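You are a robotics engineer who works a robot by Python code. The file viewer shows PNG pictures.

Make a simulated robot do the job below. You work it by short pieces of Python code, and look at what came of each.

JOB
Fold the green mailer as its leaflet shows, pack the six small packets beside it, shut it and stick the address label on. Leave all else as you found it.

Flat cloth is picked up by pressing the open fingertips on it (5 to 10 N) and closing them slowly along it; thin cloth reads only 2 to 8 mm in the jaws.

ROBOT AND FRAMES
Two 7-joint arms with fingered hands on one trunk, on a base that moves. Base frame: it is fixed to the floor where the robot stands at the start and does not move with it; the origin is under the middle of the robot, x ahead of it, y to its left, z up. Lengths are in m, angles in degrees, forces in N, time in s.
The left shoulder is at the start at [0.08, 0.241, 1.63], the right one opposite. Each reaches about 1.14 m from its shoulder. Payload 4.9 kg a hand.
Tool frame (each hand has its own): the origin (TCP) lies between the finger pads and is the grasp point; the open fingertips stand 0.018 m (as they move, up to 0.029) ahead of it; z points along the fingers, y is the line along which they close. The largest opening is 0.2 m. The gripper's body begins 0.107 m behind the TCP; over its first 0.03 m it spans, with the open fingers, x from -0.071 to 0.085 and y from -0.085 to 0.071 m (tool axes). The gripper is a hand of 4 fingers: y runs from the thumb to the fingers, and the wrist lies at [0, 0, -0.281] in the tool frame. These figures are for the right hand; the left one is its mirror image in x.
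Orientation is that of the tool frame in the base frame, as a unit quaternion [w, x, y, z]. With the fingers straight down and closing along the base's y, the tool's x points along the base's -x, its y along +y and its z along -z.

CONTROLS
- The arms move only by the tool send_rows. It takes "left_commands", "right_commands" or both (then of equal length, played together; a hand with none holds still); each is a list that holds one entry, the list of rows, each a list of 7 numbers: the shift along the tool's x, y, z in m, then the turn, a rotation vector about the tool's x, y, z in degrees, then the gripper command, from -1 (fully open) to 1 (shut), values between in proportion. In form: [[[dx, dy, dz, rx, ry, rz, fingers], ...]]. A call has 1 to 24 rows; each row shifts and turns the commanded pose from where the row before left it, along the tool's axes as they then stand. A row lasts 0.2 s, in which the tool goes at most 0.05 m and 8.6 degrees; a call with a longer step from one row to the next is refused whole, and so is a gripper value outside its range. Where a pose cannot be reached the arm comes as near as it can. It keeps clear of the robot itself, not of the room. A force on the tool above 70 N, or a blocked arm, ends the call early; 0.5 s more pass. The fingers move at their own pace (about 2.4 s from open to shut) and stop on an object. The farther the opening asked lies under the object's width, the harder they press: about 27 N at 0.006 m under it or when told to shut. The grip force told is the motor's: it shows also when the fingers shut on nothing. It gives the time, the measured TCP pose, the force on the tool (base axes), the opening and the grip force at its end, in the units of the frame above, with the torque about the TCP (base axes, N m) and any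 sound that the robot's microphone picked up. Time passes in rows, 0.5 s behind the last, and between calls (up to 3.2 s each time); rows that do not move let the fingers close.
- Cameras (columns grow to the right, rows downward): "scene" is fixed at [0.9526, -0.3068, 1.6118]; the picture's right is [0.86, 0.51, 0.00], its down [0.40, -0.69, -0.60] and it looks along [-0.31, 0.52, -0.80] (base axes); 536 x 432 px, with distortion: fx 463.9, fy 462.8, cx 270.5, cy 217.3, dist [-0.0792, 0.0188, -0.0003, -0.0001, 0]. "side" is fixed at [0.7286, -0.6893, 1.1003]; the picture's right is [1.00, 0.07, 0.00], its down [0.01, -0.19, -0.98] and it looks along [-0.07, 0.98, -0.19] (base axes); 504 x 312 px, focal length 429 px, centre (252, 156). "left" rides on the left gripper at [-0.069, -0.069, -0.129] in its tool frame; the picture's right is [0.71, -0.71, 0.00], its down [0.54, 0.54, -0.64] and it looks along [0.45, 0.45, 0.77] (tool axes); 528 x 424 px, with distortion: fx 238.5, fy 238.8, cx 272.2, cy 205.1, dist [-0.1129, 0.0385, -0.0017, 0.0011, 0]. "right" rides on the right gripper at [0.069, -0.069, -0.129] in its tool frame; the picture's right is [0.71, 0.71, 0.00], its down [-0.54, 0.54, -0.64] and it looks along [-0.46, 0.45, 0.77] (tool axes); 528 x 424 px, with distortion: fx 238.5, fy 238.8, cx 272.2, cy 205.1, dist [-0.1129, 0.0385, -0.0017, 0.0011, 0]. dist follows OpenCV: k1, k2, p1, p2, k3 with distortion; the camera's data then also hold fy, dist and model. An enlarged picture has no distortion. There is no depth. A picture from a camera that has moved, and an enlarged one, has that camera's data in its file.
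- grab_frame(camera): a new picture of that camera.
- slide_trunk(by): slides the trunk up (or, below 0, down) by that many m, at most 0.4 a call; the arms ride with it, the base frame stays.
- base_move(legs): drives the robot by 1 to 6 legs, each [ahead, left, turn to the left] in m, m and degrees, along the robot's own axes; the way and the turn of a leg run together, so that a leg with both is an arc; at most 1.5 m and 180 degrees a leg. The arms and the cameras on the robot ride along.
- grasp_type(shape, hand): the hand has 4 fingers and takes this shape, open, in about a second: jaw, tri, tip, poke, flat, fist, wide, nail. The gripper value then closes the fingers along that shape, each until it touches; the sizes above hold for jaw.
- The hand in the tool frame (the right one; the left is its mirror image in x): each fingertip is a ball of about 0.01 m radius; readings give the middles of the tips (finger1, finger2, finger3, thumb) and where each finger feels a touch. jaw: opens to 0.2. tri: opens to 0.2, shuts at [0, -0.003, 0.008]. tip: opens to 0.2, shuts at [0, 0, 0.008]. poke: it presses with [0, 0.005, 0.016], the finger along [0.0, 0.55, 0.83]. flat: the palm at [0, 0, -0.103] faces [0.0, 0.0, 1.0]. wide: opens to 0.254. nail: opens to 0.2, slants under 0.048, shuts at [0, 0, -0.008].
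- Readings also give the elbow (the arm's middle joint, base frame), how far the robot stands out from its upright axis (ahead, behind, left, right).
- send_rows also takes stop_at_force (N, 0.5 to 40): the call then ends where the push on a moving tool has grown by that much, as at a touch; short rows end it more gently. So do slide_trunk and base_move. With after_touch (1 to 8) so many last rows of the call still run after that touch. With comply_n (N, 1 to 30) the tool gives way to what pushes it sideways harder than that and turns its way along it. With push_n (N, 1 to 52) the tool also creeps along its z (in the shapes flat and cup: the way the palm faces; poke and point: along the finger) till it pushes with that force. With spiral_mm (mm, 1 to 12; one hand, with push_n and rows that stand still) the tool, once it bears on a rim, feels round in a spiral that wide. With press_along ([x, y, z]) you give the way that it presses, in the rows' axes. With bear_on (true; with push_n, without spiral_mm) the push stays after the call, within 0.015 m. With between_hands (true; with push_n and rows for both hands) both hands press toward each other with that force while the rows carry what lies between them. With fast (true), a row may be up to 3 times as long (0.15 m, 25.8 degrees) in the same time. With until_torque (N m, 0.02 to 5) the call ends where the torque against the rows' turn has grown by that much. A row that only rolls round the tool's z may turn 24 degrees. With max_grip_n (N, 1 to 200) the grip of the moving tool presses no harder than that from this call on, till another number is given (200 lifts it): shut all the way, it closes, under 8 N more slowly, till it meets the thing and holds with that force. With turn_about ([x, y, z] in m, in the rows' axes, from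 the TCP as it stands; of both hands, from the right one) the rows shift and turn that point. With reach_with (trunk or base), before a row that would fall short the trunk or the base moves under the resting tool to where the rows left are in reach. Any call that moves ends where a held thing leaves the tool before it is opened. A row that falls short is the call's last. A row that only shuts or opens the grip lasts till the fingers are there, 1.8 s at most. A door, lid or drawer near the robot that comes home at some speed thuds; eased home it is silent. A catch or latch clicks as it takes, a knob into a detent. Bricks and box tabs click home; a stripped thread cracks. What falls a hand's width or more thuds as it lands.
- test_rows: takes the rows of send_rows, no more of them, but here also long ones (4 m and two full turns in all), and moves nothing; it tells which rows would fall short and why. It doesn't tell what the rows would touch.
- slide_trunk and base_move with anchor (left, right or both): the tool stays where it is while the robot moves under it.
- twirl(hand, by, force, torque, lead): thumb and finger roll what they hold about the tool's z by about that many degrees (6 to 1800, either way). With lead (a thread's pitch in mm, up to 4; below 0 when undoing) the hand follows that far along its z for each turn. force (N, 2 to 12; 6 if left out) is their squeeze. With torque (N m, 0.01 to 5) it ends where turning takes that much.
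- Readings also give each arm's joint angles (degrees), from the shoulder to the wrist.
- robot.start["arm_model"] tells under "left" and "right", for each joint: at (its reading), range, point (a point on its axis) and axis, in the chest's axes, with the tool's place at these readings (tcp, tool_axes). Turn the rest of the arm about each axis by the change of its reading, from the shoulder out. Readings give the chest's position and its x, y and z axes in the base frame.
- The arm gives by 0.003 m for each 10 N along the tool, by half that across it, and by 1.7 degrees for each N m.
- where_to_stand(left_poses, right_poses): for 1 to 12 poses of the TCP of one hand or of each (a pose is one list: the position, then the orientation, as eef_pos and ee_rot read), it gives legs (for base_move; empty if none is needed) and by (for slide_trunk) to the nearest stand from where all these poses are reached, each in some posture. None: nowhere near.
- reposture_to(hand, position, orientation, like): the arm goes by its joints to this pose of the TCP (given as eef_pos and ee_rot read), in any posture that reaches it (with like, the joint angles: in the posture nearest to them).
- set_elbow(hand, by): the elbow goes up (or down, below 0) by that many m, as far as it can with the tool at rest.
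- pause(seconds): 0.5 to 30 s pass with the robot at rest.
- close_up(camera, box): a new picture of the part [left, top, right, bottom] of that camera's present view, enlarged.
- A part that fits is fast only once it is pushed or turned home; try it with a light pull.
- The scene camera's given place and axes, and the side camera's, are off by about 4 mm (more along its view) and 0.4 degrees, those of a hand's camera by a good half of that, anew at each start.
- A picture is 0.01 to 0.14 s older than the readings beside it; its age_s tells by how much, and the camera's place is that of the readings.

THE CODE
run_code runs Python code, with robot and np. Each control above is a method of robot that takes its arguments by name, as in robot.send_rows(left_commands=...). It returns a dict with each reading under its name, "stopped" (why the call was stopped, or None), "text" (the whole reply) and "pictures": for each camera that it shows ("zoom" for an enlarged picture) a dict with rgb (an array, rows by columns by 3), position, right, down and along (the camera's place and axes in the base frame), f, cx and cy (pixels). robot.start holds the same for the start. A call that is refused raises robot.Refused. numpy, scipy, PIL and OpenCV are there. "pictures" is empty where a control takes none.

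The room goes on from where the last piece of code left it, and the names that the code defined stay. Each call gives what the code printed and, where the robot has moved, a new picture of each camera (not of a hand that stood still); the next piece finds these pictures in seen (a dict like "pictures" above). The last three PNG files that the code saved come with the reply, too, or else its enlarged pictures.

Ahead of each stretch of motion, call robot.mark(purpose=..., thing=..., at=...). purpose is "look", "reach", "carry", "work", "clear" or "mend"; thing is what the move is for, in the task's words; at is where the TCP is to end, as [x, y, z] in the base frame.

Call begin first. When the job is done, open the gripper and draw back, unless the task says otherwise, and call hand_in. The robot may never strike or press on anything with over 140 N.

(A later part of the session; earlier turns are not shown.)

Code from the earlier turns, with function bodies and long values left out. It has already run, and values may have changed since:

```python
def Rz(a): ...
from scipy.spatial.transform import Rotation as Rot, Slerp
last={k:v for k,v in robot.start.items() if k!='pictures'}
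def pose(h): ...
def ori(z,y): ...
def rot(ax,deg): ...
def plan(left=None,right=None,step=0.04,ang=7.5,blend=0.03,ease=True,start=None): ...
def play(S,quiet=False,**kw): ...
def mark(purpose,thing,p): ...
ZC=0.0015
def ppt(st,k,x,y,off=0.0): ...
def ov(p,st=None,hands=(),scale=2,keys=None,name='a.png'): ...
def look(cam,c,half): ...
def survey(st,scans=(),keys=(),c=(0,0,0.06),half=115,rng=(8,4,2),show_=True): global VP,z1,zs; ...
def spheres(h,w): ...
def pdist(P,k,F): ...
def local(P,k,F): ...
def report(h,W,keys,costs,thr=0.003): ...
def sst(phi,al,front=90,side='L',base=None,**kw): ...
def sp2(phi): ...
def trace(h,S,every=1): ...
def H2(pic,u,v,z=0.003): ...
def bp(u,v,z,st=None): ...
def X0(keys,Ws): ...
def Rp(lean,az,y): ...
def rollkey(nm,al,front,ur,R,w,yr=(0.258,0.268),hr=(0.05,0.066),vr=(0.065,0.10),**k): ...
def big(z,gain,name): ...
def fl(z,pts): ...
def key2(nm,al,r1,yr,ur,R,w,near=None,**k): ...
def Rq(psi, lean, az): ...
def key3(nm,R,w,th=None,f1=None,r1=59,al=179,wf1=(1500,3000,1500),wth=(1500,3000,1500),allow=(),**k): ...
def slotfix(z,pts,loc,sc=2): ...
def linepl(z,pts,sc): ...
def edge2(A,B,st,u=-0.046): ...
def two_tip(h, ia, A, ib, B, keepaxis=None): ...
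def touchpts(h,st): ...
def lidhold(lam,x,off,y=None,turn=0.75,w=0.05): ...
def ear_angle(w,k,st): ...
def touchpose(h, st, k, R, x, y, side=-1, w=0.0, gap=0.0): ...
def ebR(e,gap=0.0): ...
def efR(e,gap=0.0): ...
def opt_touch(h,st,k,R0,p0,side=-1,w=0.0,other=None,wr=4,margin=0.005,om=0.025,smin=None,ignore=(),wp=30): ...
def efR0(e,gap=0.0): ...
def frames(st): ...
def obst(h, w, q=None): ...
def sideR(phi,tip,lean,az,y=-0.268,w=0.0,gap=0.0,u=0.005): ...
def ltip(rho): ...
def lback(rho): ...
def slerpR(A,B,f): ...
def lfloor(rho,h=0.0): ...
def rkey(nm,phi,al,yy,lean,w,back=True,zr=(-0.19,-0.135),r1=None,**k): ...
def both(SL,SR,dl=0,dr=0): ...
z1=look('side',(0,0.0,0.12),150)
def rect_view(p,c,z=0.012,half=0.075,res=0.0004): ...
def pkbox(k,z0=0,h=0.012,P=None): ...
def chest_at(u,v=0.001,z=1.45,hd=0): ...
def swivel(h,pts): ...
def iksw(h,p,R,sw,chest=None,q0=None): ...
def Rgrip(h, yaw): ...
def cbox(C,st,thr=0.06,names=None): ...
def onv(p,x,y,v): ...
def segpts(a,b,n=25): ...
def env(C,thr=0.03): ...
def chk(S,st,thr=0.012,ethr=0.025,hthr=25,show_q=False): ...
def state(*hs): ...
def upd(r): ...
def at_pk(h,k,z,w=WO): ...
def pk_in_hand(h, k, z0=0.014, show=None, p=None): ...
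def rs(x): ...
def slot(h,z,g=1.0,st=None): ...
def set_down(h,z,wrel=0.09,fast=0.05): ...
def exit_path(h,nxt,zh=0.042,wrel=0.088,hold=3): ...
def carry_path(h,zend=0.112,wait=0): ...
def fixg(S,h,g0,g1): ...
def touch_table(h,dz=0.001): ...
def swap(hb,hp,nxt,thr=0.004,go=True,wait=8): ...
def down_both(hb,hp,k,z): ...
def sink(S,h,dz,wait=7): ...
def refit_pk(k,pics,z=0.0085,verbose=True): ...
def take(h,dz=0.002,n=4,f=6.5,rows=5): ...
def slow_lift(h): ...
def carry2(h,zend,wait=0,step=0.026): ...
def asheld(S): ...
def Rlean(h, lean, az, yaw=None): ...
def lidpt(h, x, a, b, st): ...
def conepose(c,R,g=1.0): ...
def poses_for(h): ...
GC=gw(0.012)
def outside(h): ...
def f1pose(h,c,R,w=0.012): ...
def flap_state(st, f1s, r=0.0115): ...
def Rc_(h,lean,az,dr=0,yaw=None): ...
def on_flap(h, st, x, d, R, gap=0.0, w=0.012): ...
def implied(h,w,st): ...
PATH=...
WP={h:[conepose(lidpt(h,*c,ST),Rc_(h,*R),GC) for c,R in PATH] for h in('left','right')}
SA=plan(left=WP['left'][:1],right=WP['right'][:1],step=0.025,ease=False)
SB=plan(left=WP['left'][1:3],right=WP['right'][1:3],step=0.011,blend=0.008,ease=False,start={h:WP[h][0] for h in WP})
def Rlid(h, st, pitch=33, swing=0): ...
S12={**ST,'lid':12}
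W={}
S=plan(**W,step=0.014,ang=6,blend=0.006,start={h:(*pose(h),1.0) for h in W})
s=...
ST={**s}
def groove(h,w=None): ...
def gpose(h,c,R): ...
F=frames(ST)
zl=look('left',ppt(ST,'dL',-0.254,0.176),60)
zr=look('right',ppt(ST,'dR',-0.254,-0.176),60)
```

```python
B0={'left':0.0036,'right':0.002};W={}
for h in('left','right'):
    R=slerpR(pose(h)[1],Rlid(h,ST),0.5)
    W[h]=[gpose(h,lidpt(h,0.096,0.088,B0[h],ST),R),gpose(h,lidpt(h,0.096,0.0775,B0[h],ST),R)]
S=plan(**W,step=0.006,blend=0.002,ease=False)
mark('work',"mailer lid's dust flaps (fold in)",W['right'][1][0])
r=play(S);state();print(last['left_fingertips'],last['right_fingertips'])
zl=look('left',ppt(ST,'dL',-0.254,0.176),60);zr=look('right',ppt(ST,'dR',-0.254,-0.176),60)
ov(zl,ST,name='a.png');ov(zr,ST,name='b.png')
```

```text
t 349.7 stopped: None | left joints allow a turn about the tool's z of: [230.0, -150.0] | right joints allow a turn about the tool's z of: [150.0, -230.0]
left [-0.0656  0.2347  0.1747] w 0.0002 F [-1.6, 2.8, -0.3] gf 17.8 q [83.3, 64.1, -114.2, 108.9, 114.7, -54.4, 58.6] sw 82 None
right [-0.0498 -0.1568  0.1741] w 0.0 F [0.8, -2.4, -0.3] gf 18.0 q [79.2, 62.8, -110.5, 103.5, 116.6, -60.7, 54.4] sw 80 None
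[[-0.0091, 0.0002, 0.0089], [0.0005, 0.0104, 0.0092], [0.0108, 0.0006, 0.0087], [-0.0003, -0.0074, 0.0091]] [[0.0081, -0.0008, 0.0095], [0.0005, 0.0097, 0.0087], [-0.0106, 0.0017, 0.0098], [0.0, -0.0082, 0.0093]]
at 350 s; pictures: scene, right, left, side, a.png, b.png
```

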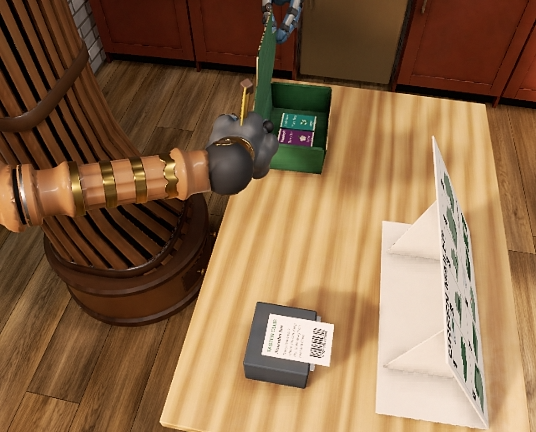

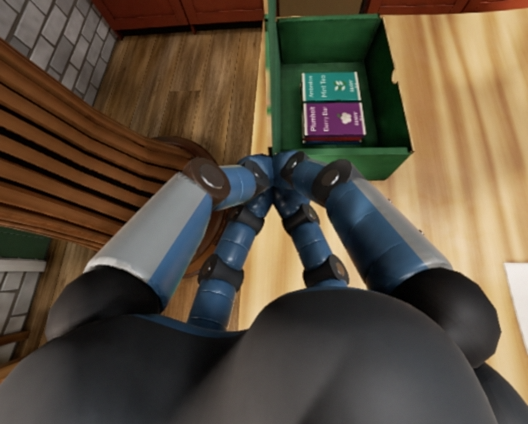

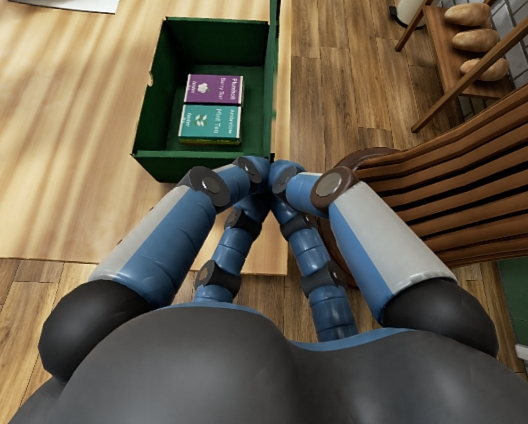

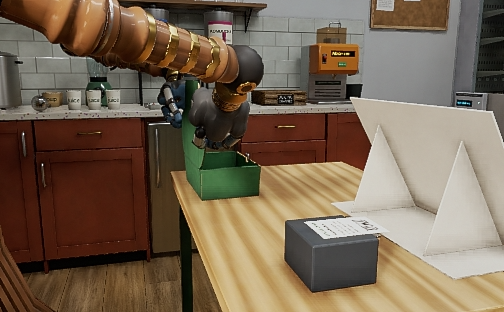

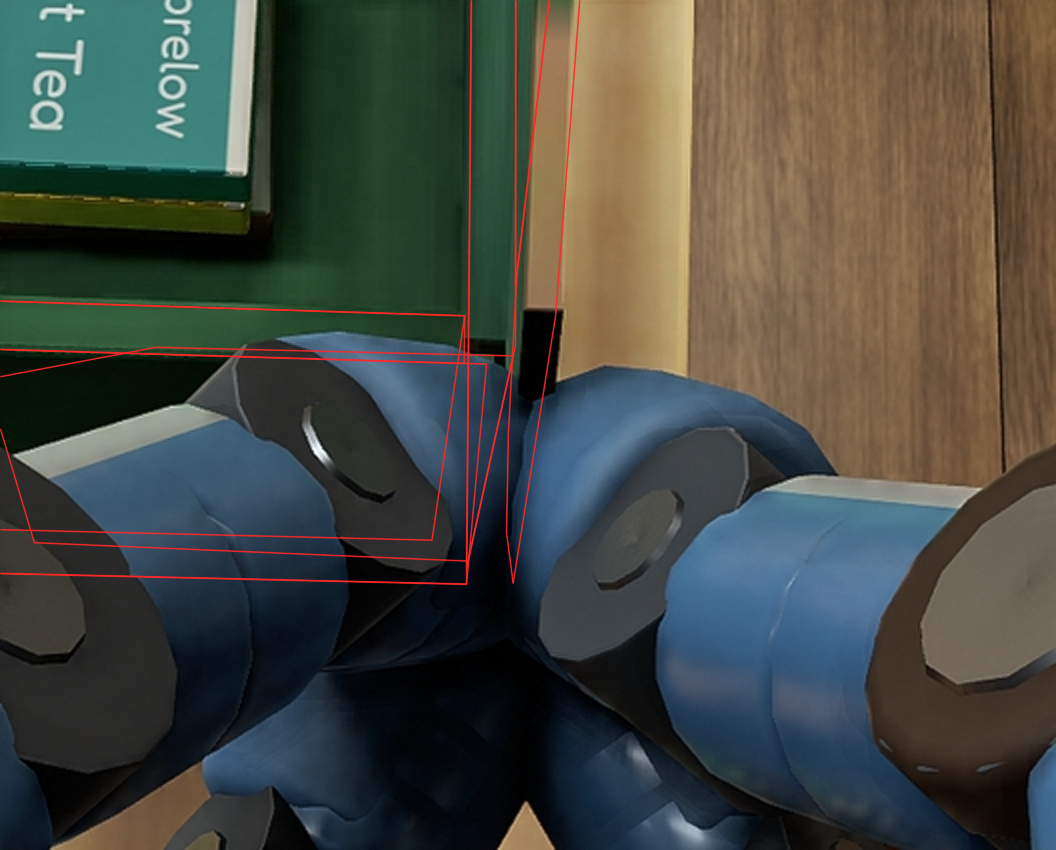

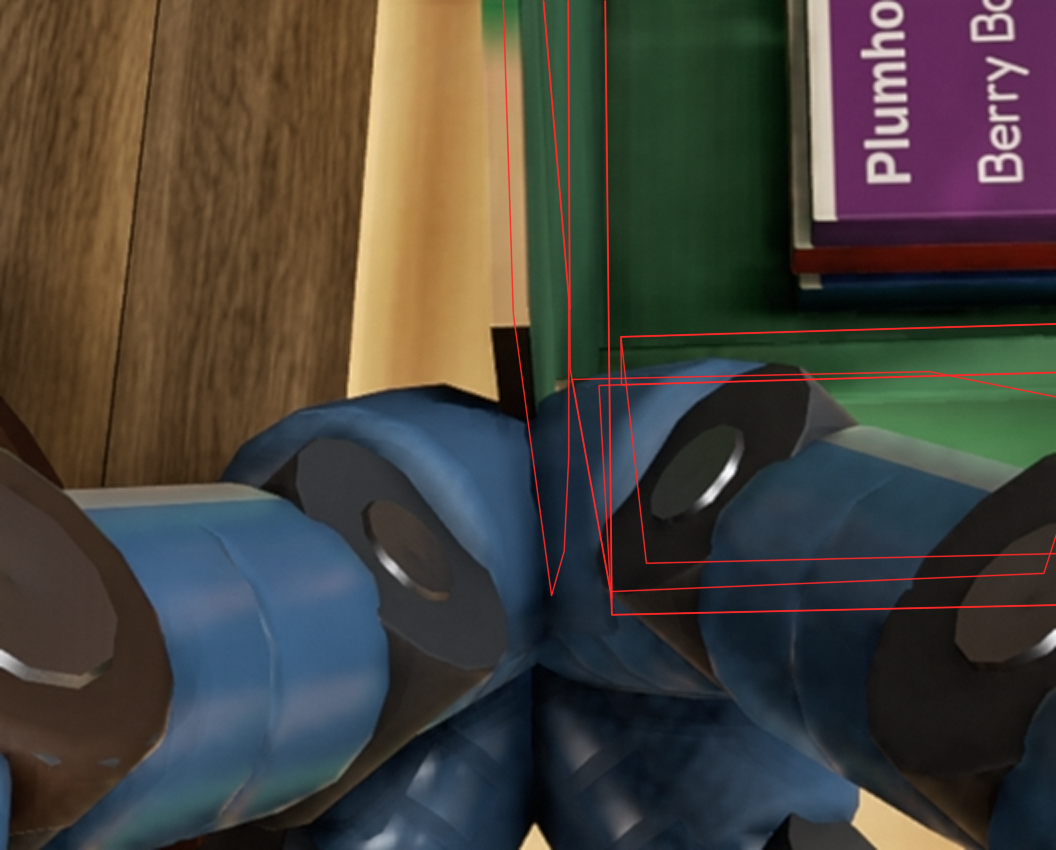

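```python
F=frames(ST);OFF={}
for h in('left','right'):
    p,R=pose(h);q=local(p+R@groove(h),'lid',F);OFF[h]=(-0.156-q[0],abs(q[1])-0.176);print(h,np.round(OFF[h],4),round(q[2]-ZC,4))
def arcpose(h,st,phi,th,x=None,extra=0.0):
    s_={**st,'lid':phi};t=np.radians(th)
    return gpose(h,lidpt(h,OFF[h][0] if x is None else x,0.07*np.cos(t)+OFF[h][1]+extra,0.07*np.sin(t),s_),Rlid(h,{**st,'lid':0.5*phi+5}))
W={h:[arcpose(h,ST,*a) for a in((10,4),(18,12),(20,25),(20,40),(20,55))] for h in('left','right')}
S=plan(**W,step=0.009,blend=0.005);print(len(S['left']));chk(S,ST,thr=-1)
r=play(S);state()
s=survey({**ST,'lid':20,'dL':55,'dR':55},scans=(('lid',np.arange(0,45,1.0),('lid','tuck')),('dR',np.arange(0,100,2),('dR',)),('dL',np.arange(0,100,2),('dL',))),keys=('x','y','yaw','lid','back','dL','dR','tuck'),c=(-0.0,0.04,0.14),half=130)
ov(VP[2],s,name='b.png');ov(VP[3],s,name='c.png')
```

```text
left [0.0942 0.0092] 0.0041
right [0.0937 0.0088] 0.0021
13
12 ('left', 'q', [68, 62, -107, 91, 121, -60, 61], 'sw', 81) ('right', 'q', [62, 61, -104, 85, 123, -65, 57], 'sw', 80)
t 352.4 stopped: None | left joints allow a turn about the tool's z of: [240.0, -140.0] | right joints allow a turn about the tool's z of: [140.0, -230.0]
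left [0.0139 0.2084 0.155 ] w 0.0002 F [-0.9, 1.7, 1.2] gf 17.7 q [68.4, 61.8, -107.6, 92.5, 121.2, -59.4, 60.7] sw 81 None
right [ 0.0297 -0.1256  0.1553] w 0.0 F [-0.2, -3.3, 2.1] gf 17.7 q [63.4, 61.6, -104.5, 86.9, 122.1, -65.0, 57.8] sw 80 None
lid best 19.0 score 0.112 median 0.064
dR best 58.0 score 0.09 median 0.059
dL best 60.0 score 0.138 median 0.104
{'x': 25.1, 'y': 41.2, 'yaw': 2.8, 'lid': 19.6, 'back': 86.6, 'dL': 56.9, 'dR': 52.0, 'tuck': 1.7} n 1552 med 0.78
at 353 s; pictures: scene, right, left, side, a.png, b.png, c.png
```

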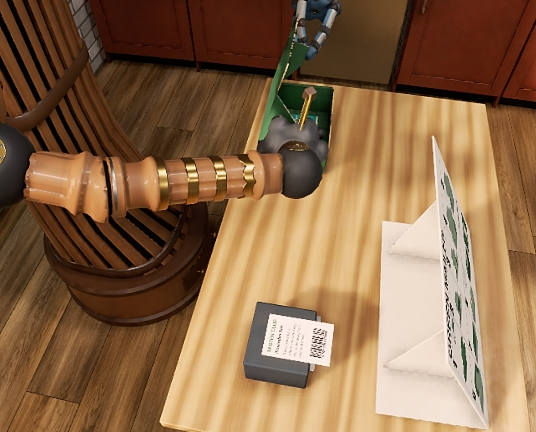

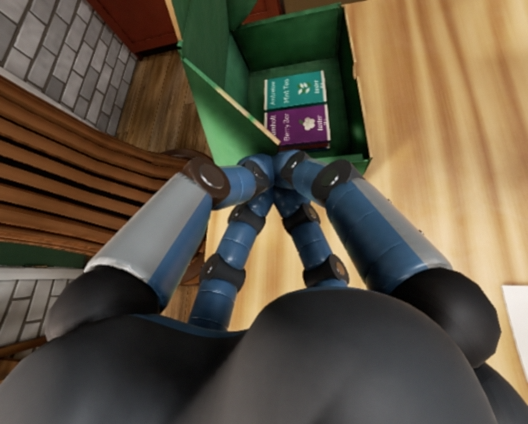

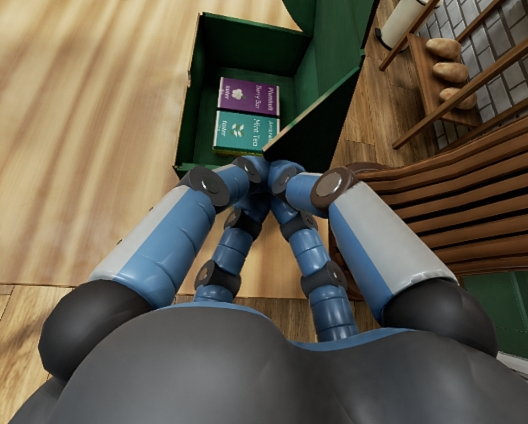

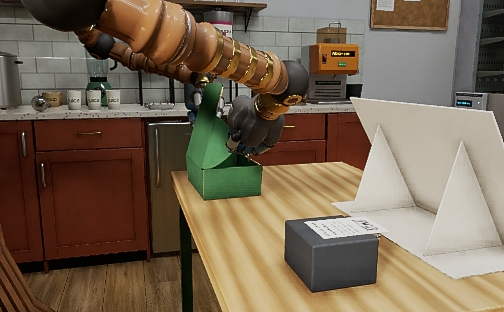

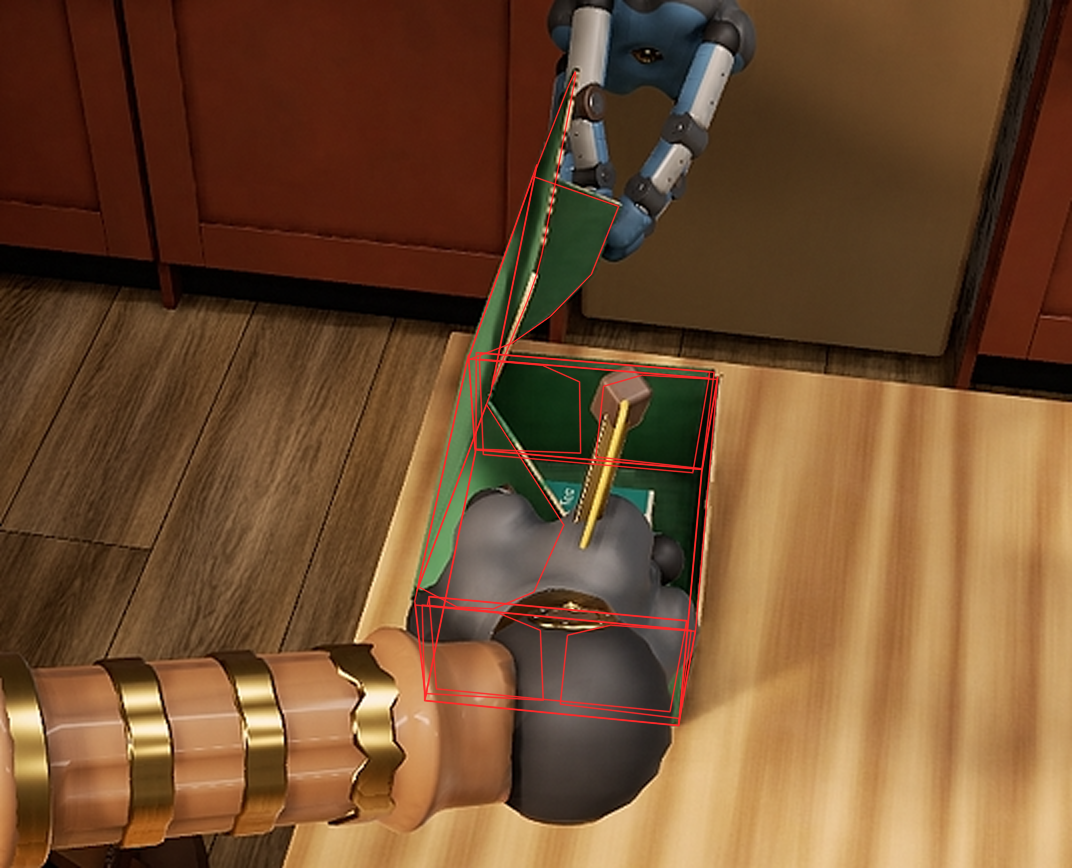

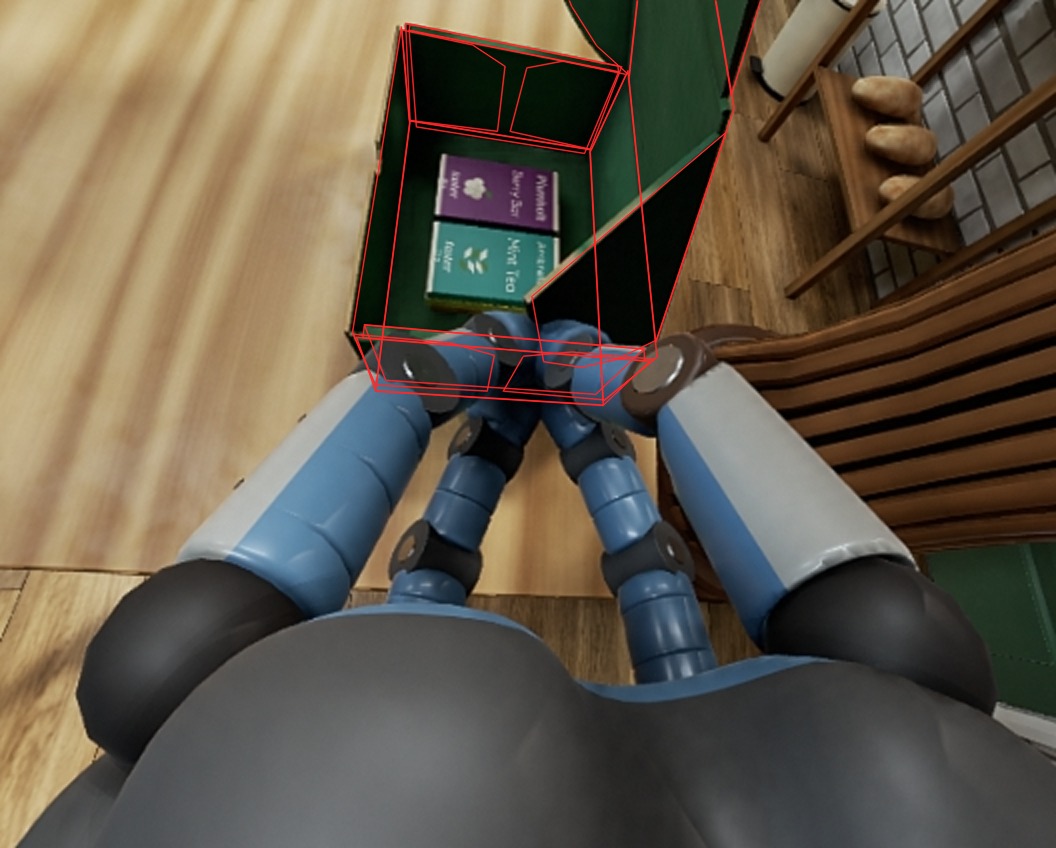

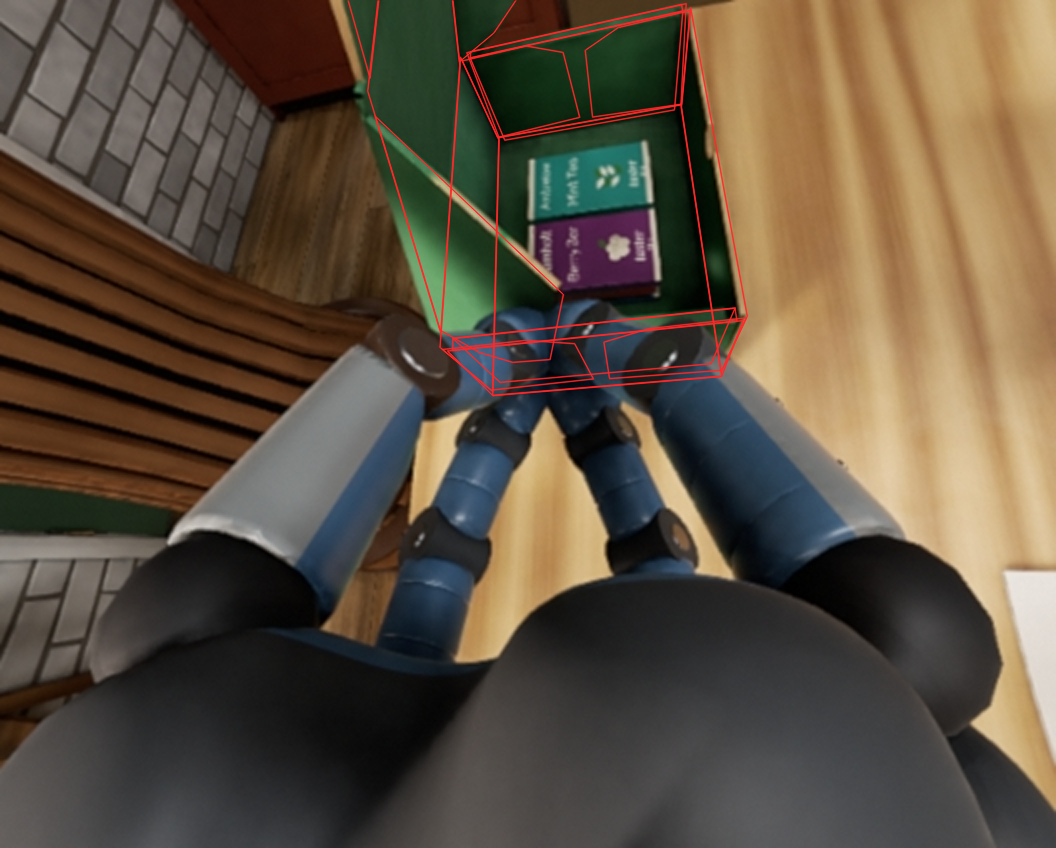

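```python
ST={**s};ST['y']-=0.0004
def gloc(h,st):
    p,R=pose(h);q=local(p+R@groove(h),'lid',frames(st));return np.array([-0.156-q[0],abs(q[1])-0.106,q[2]-ZC])
for h in('left','right'):print(h,gloc(h,ST).round(4))
XG={h:gloc(h,ST)[0] for h in('left','right')}
def gp(h,st,phi,a,b,ph_o=15): return gpose(h,lidpt(h,XG[h]+0.0005,a,b,{**st,'lid':phi}),Rlid(h,{**st,'lid':ph_o}))
W={h:[gp(h,ST,20,0.030,0.0675),gp(h,ST,21,0.016,0.070),gp(h,ST,23,0.004,0.070)] for h in('left','right')}
S=plan(**W,step=0.009,blend=0.005);print(len(S['left']))
r=play(S);state()
s=survey({**ST,'lid':23,'dL':95,'dR':95},scans=(('lid',np.arange(10,45,1.0),('lid','tuck')),('dR',np.arange(70,115,2),('dR',)),('dL',np.arange(70,115,2),('dL',))),keys=('x','y','yaw','lid','back','dL','dR','tuck'),c=(-0.0,0.04,0.14),half=130)
ov(VP[2],s,name='b.png');ov(VP[3],s,name='c.png')
for h in('left','right'):print(h,gloc(h,s).round(4))
```

```text
left [0.0936 0.0521 0.0557]
right [0.0942 0.0489 0.0541]
8
t 354.4 stopped: None | left joints allow a turn about the tool's z of: [240.0, -130.0] | right joints allow a turn about the tool's z of: [130.0, -230.0]
left [0.0354 0.1608 0.1444] w 0.0002 F [-1.0, 1.4, 0.1] gf 15.2 q [63.0, 60.3, -106.6, 91.3, 118.9, -55.6, 64.0] sw 79 None
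right [ 0.0478 -0.0793  0.1438] w 0.0 F [0.5, -1.1, 0.3] gf 17.7 q [57.6, 60.3, -103.6, 84.4, 121.6, -62.1, 58.5] sw 79 None
lid best 23.0 score 0.106 median 0.061
dR best 100.0 score 0.094 median 0.071
dL best 100.0 score 0.16 median 0.127
{'x': 28.3, 'y': 41.3, 'yaw': 3.0, 'lid': 21.8, 'back': 86.7, 'dL': 99.0, 'dR': 99.7, 'tuck': 1.6} n 1525 med 0.74
left [0.0909 0.002  0.0704]
right [0.0903 0.0051 0.0695]
at 355 s; pictures: scene, right, left, side, a.png, b.png, c.png
```

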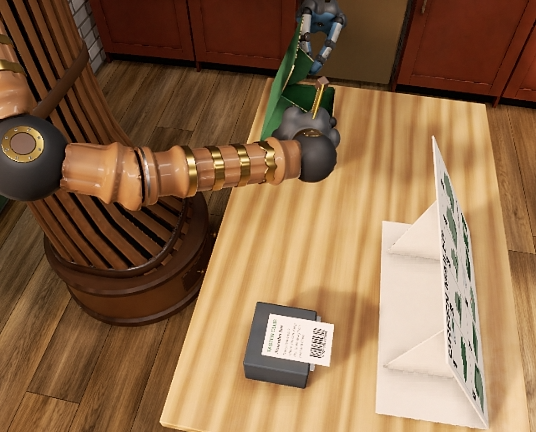

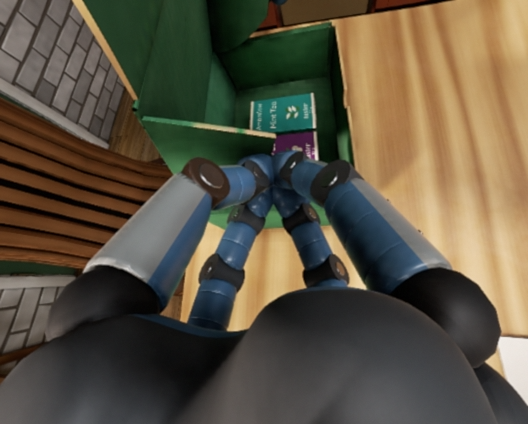

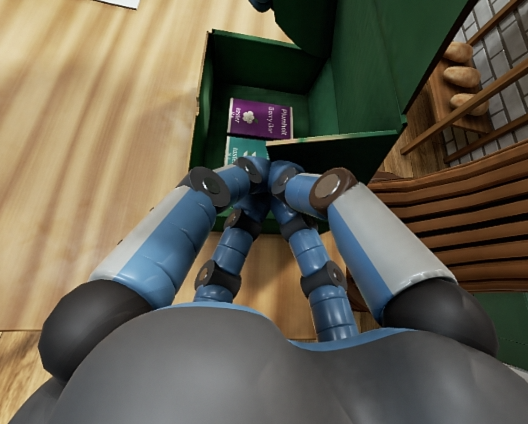

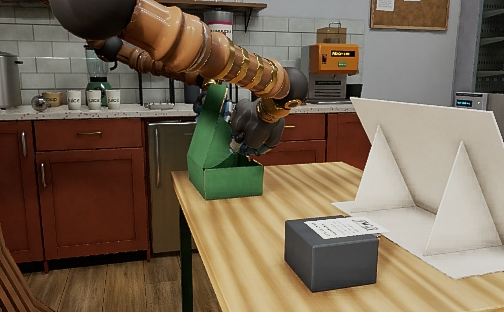

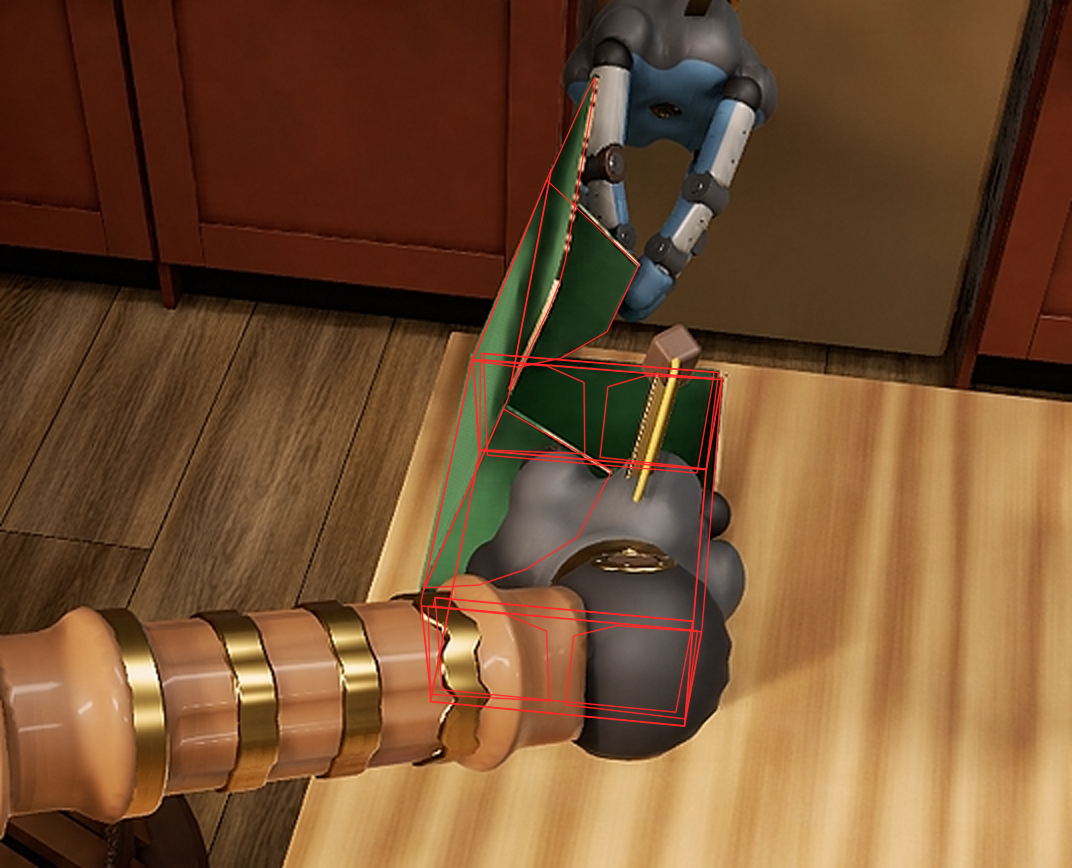

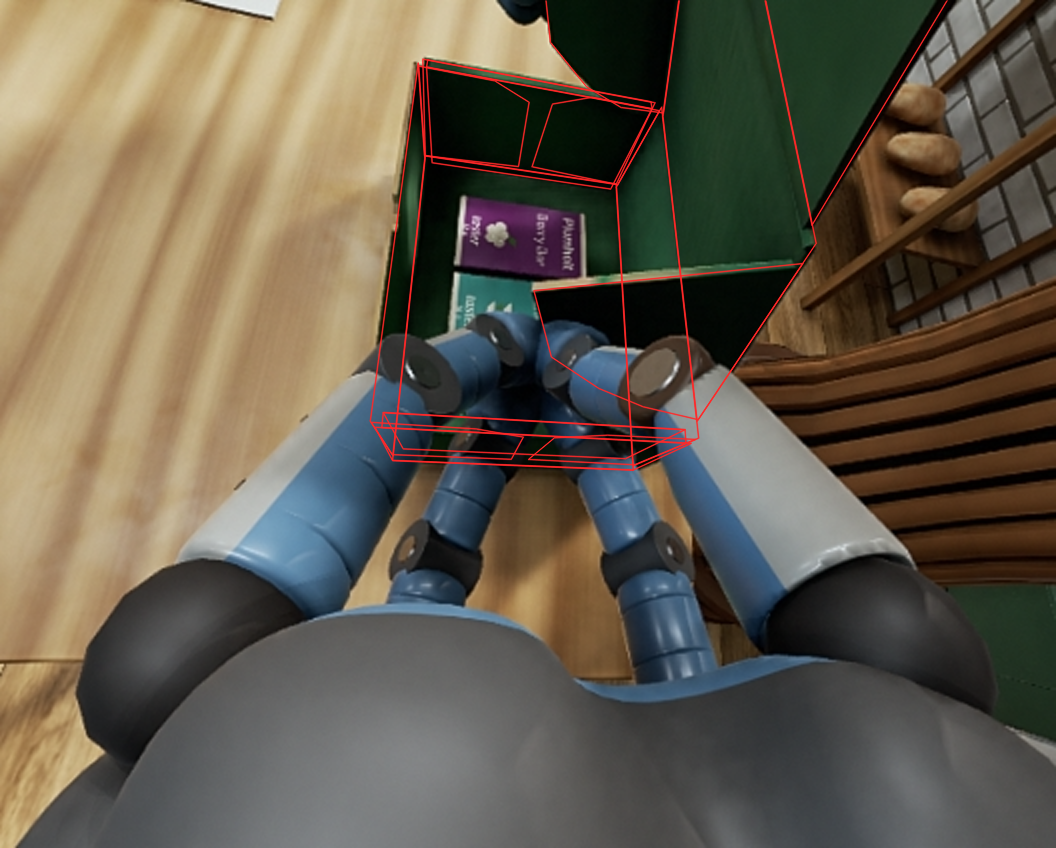

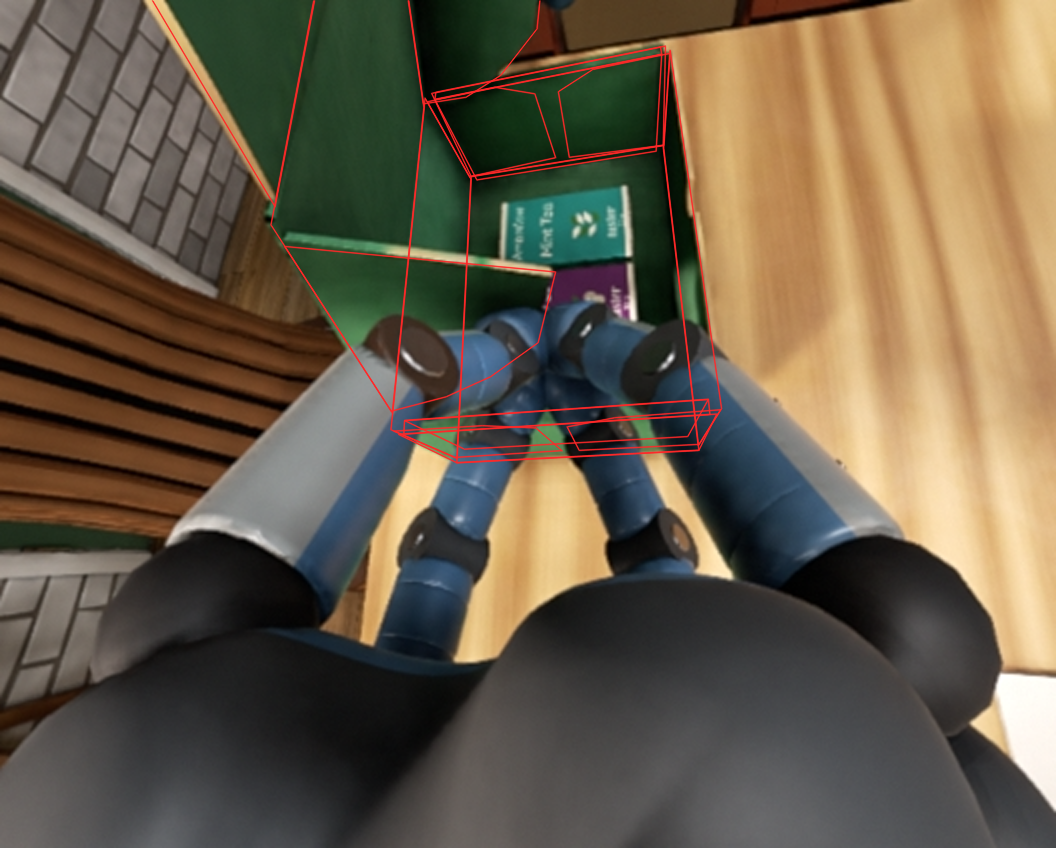

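```python
ST={**s};ST['y']-=0.0004
def thumb_arc(h,st,phi,roll=0):
    p,R=pose(h);t=np.array(last[h+'_fingertips'][3]);q=local(p+R@t,'lid',frames(st));Rl,tl=frames({**st,'lid':phi})['lid']
    R2=rot(Rz(np.radians(st['yaw']))[:,1],roll)@R
    return (Rl@q+tl-R2@t,R2,1.0)
for phi in(38,41,43,45):
    st={**ST,'lid':phi};o=[]
    for h in('left','right'):
        w=thumb_arc(h,ST,phi);T=w[0]+np.array(last[h+'_fingertips'])@w[1].T;o.append(local(T,'base',frames(st)).round(3)[1].tolist())
    print(phi,'alpha',round(180-ST['back']-phi,1),o,'vertex z',[round(ppt(st,'dL',x,y)[2],4) for x,y in((-0.17,0.135),(-0.19,0.157),(-0.222,0.176))])
```

```text
38 alpha 55.3 [[0.032, 0.114, 0.105], [0.032, -0.117, 0.104]] vertex z [np.float64(0.0756), np.float64(0.0797), np.float64(0.0953)]
41 alpha 52.3 [[0.034, 0.114, 0.099], [0.034, -0.117, 0.098]] vertex z [np.float64(0.0739), np.float64(0.0765), np.float64(0.0904)]
43 alpha 50.3 [[0.035, 0.114, 0.095], [0.035, -0.117, 0.095]] vertex z [np.float64(0.0729), np.float64(0.0744), np.float64(0.087)]
45 alpha 48.3 [[0.036, 0.114, 0.092], [0.036, -0.117, 0.091]] vertex z [np.float64(0.0718), np.float64(0.0723), np.float64(0.0837)]
at 355 s; pictures: none, as the robot has not moved
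```

```python
W={h:[thumb_arc(h,ST,p_) for p_ in(28,35,43)] for h in('left','right')}
S=plan(**W,step=0.008,blend=0.004);print(len(S['left']))
mark('work','mailer lid (lower it with the dust flaps going inside)',W['right'][-1][0])
r=play(S);state()
s=survey({**ST,'lid':43},scans=(('lid',np.arange(20,55,1.0),('lid','tuck')),),keys=('x','y','yaw','lid','back','dL','dR','tuck'),c=(0.02,0.04,0.12),half=120)
ov(VP[2],s,name='b.png');ov(VP[3],s,name='c.png')
for h in('left','right'):print(h,gloc(h,s).round(4))
```

```text
8
t 357.3 stopped: None | left joints allow a turn about the tool's z of: [230.0, -140.0] | right joints allow a turn about the tool's z of: [140.0, -230.0]
left [0.0527 0.1612 0.1097] w 0.0002 F [-0.1, -1.0, 0.3] gf 18.1 q [59.9, 57.6, -105.7, 83.8, 119.7, -56.9, 59.2] sw 78 None
right [ 0.0642 -0.0775  0.1074] w 0.0 F [0.2, 0.2, -0.7] gf 17.7 q [54.1, 57.4, -102.1, 76.7, 121.6, -63.6, 54.2] sw 78 None
lid best 54.0 score 0.051 median 0.029
{'x': 27.8, 'y': 39.7, 'yaw': 2.9, 'lid': 49.7, 'back': 89.8, 'dL': 103.8, 'dR': 113.6, 'tuck': 11.7} n 534 med 0.72
left [0.1019 0.0036 0.0483]
right [0.0994 0.0025 0.0491]
at 357 s; pictures: scene, right, left, side, a.png, b.png, c.png
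```

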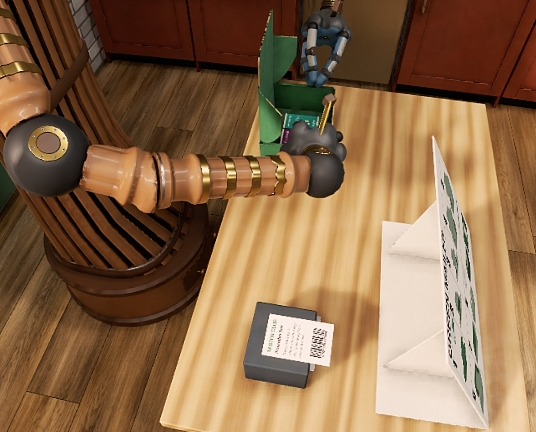

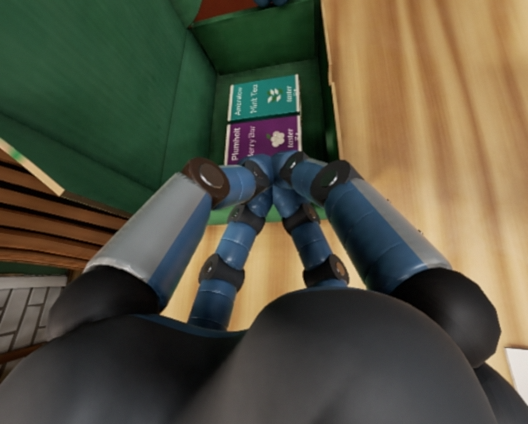

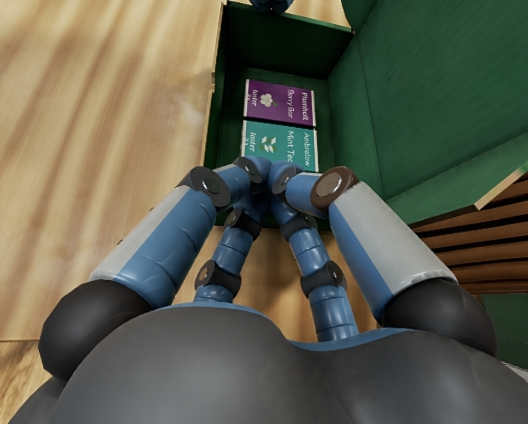

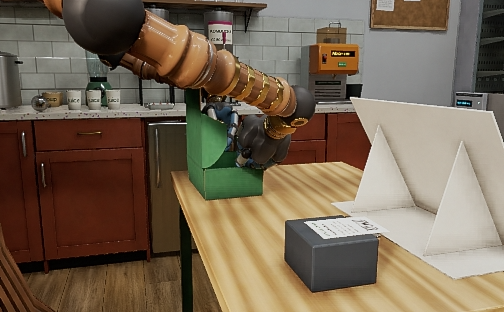

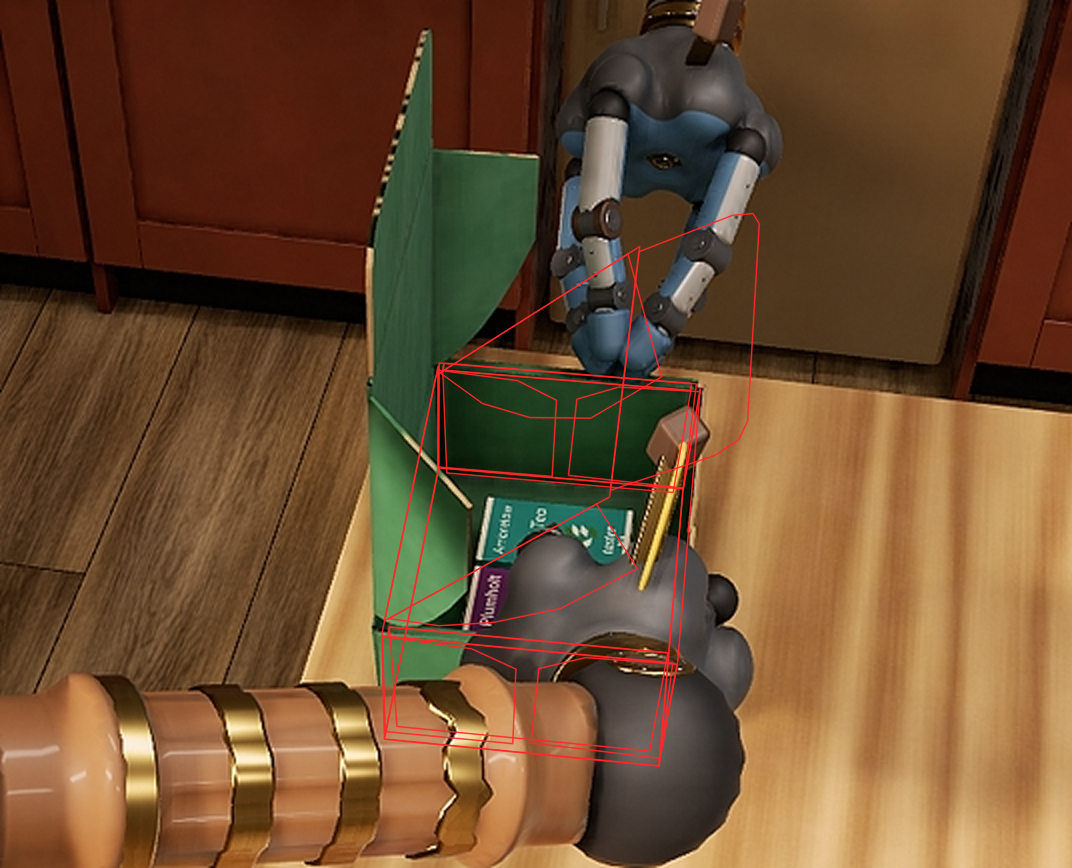

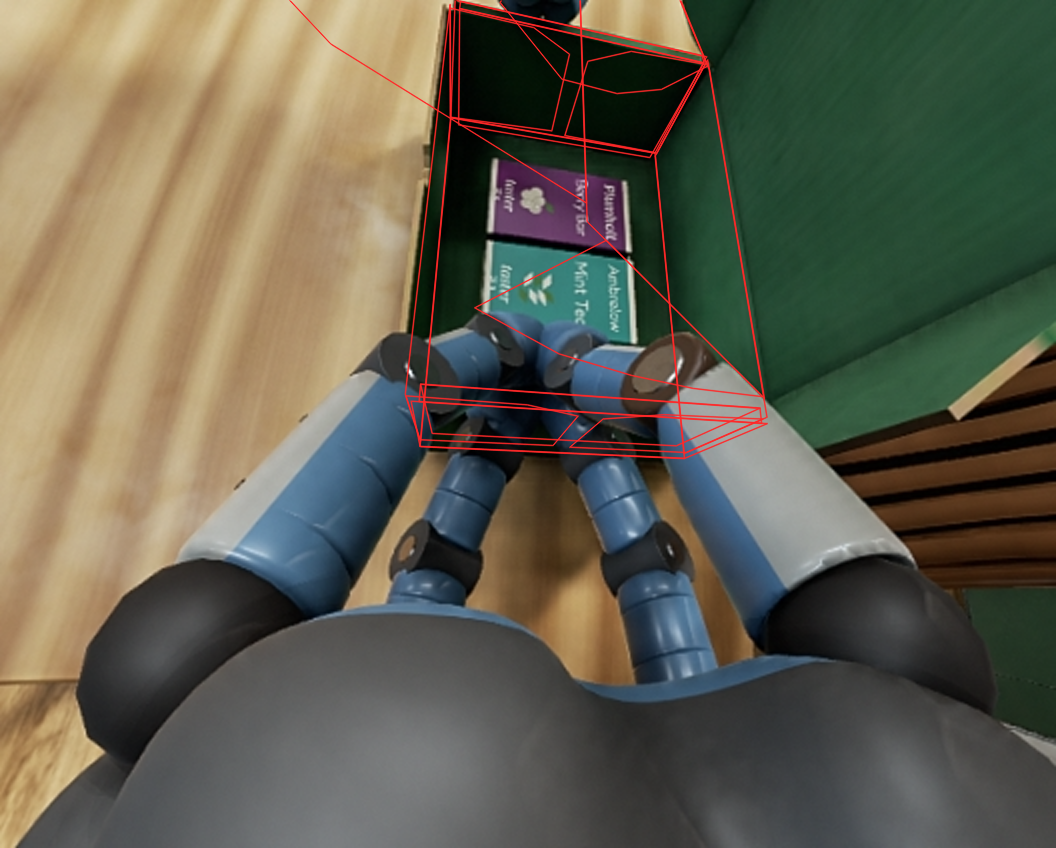

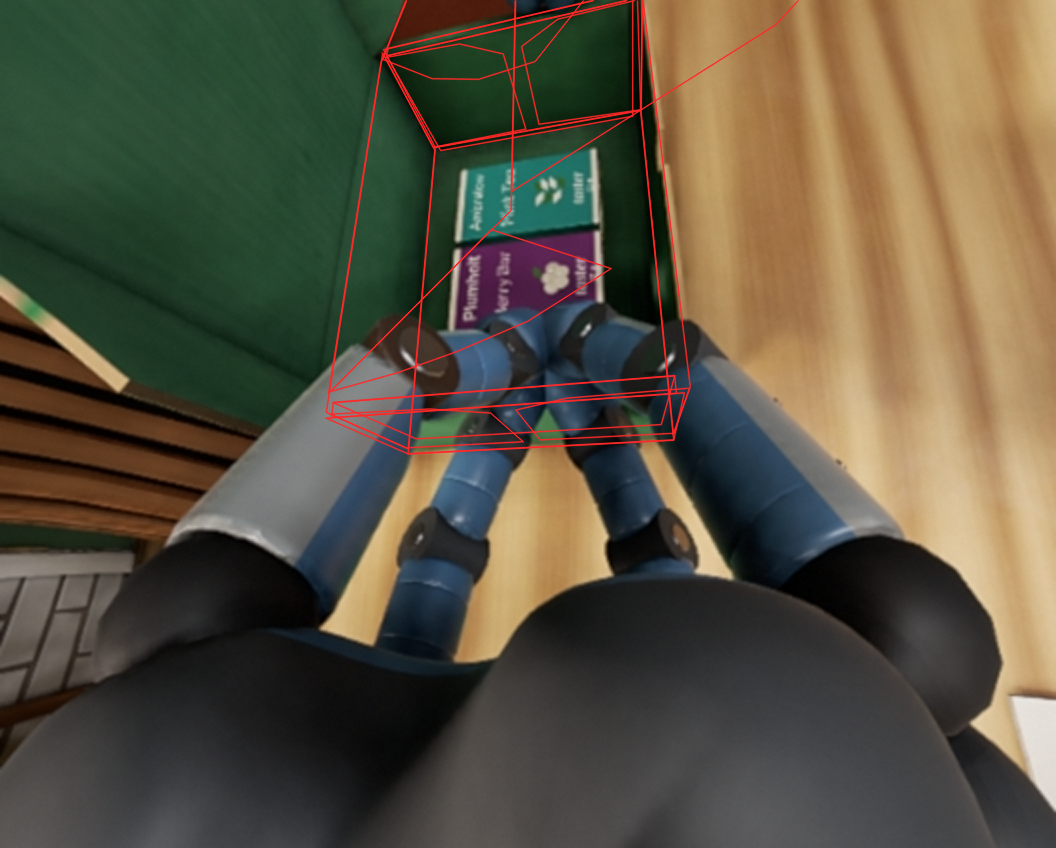

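```python
s=survey({**ST,'lid':3,'dL':58,'dR':58},scans=(('lid',np.arange(-10,30,1.0),('lid','tuck')),('dR',np.arange(20,100,2),('dR',)),('dL',np.arange(20,100,2),('dL',))),keys=('x','y','yaw','lid','back','dL','dR','tuck'),c=(0.0,0.04,0.14),half=130)
ov(z1,s,name='b.png')
print(last['left_touch'],last['right_touch'])
```

```text
lid best 3.0 score 0.088 median 0.038
dR best 52.0 score 0.13 median 0.095
dL best 52.0 score 0.123 median 0.075
{'x': 28.0, 'y': 41.5, 'yaw': 3.0, 'lid': 2.2, 'back': 87.2, 'dL': 51.7, 'dR': 51.2, 'tuck': 0.6} n 1412 med 0.72
None None
at 357 s; pictures: a.png, b.png
```

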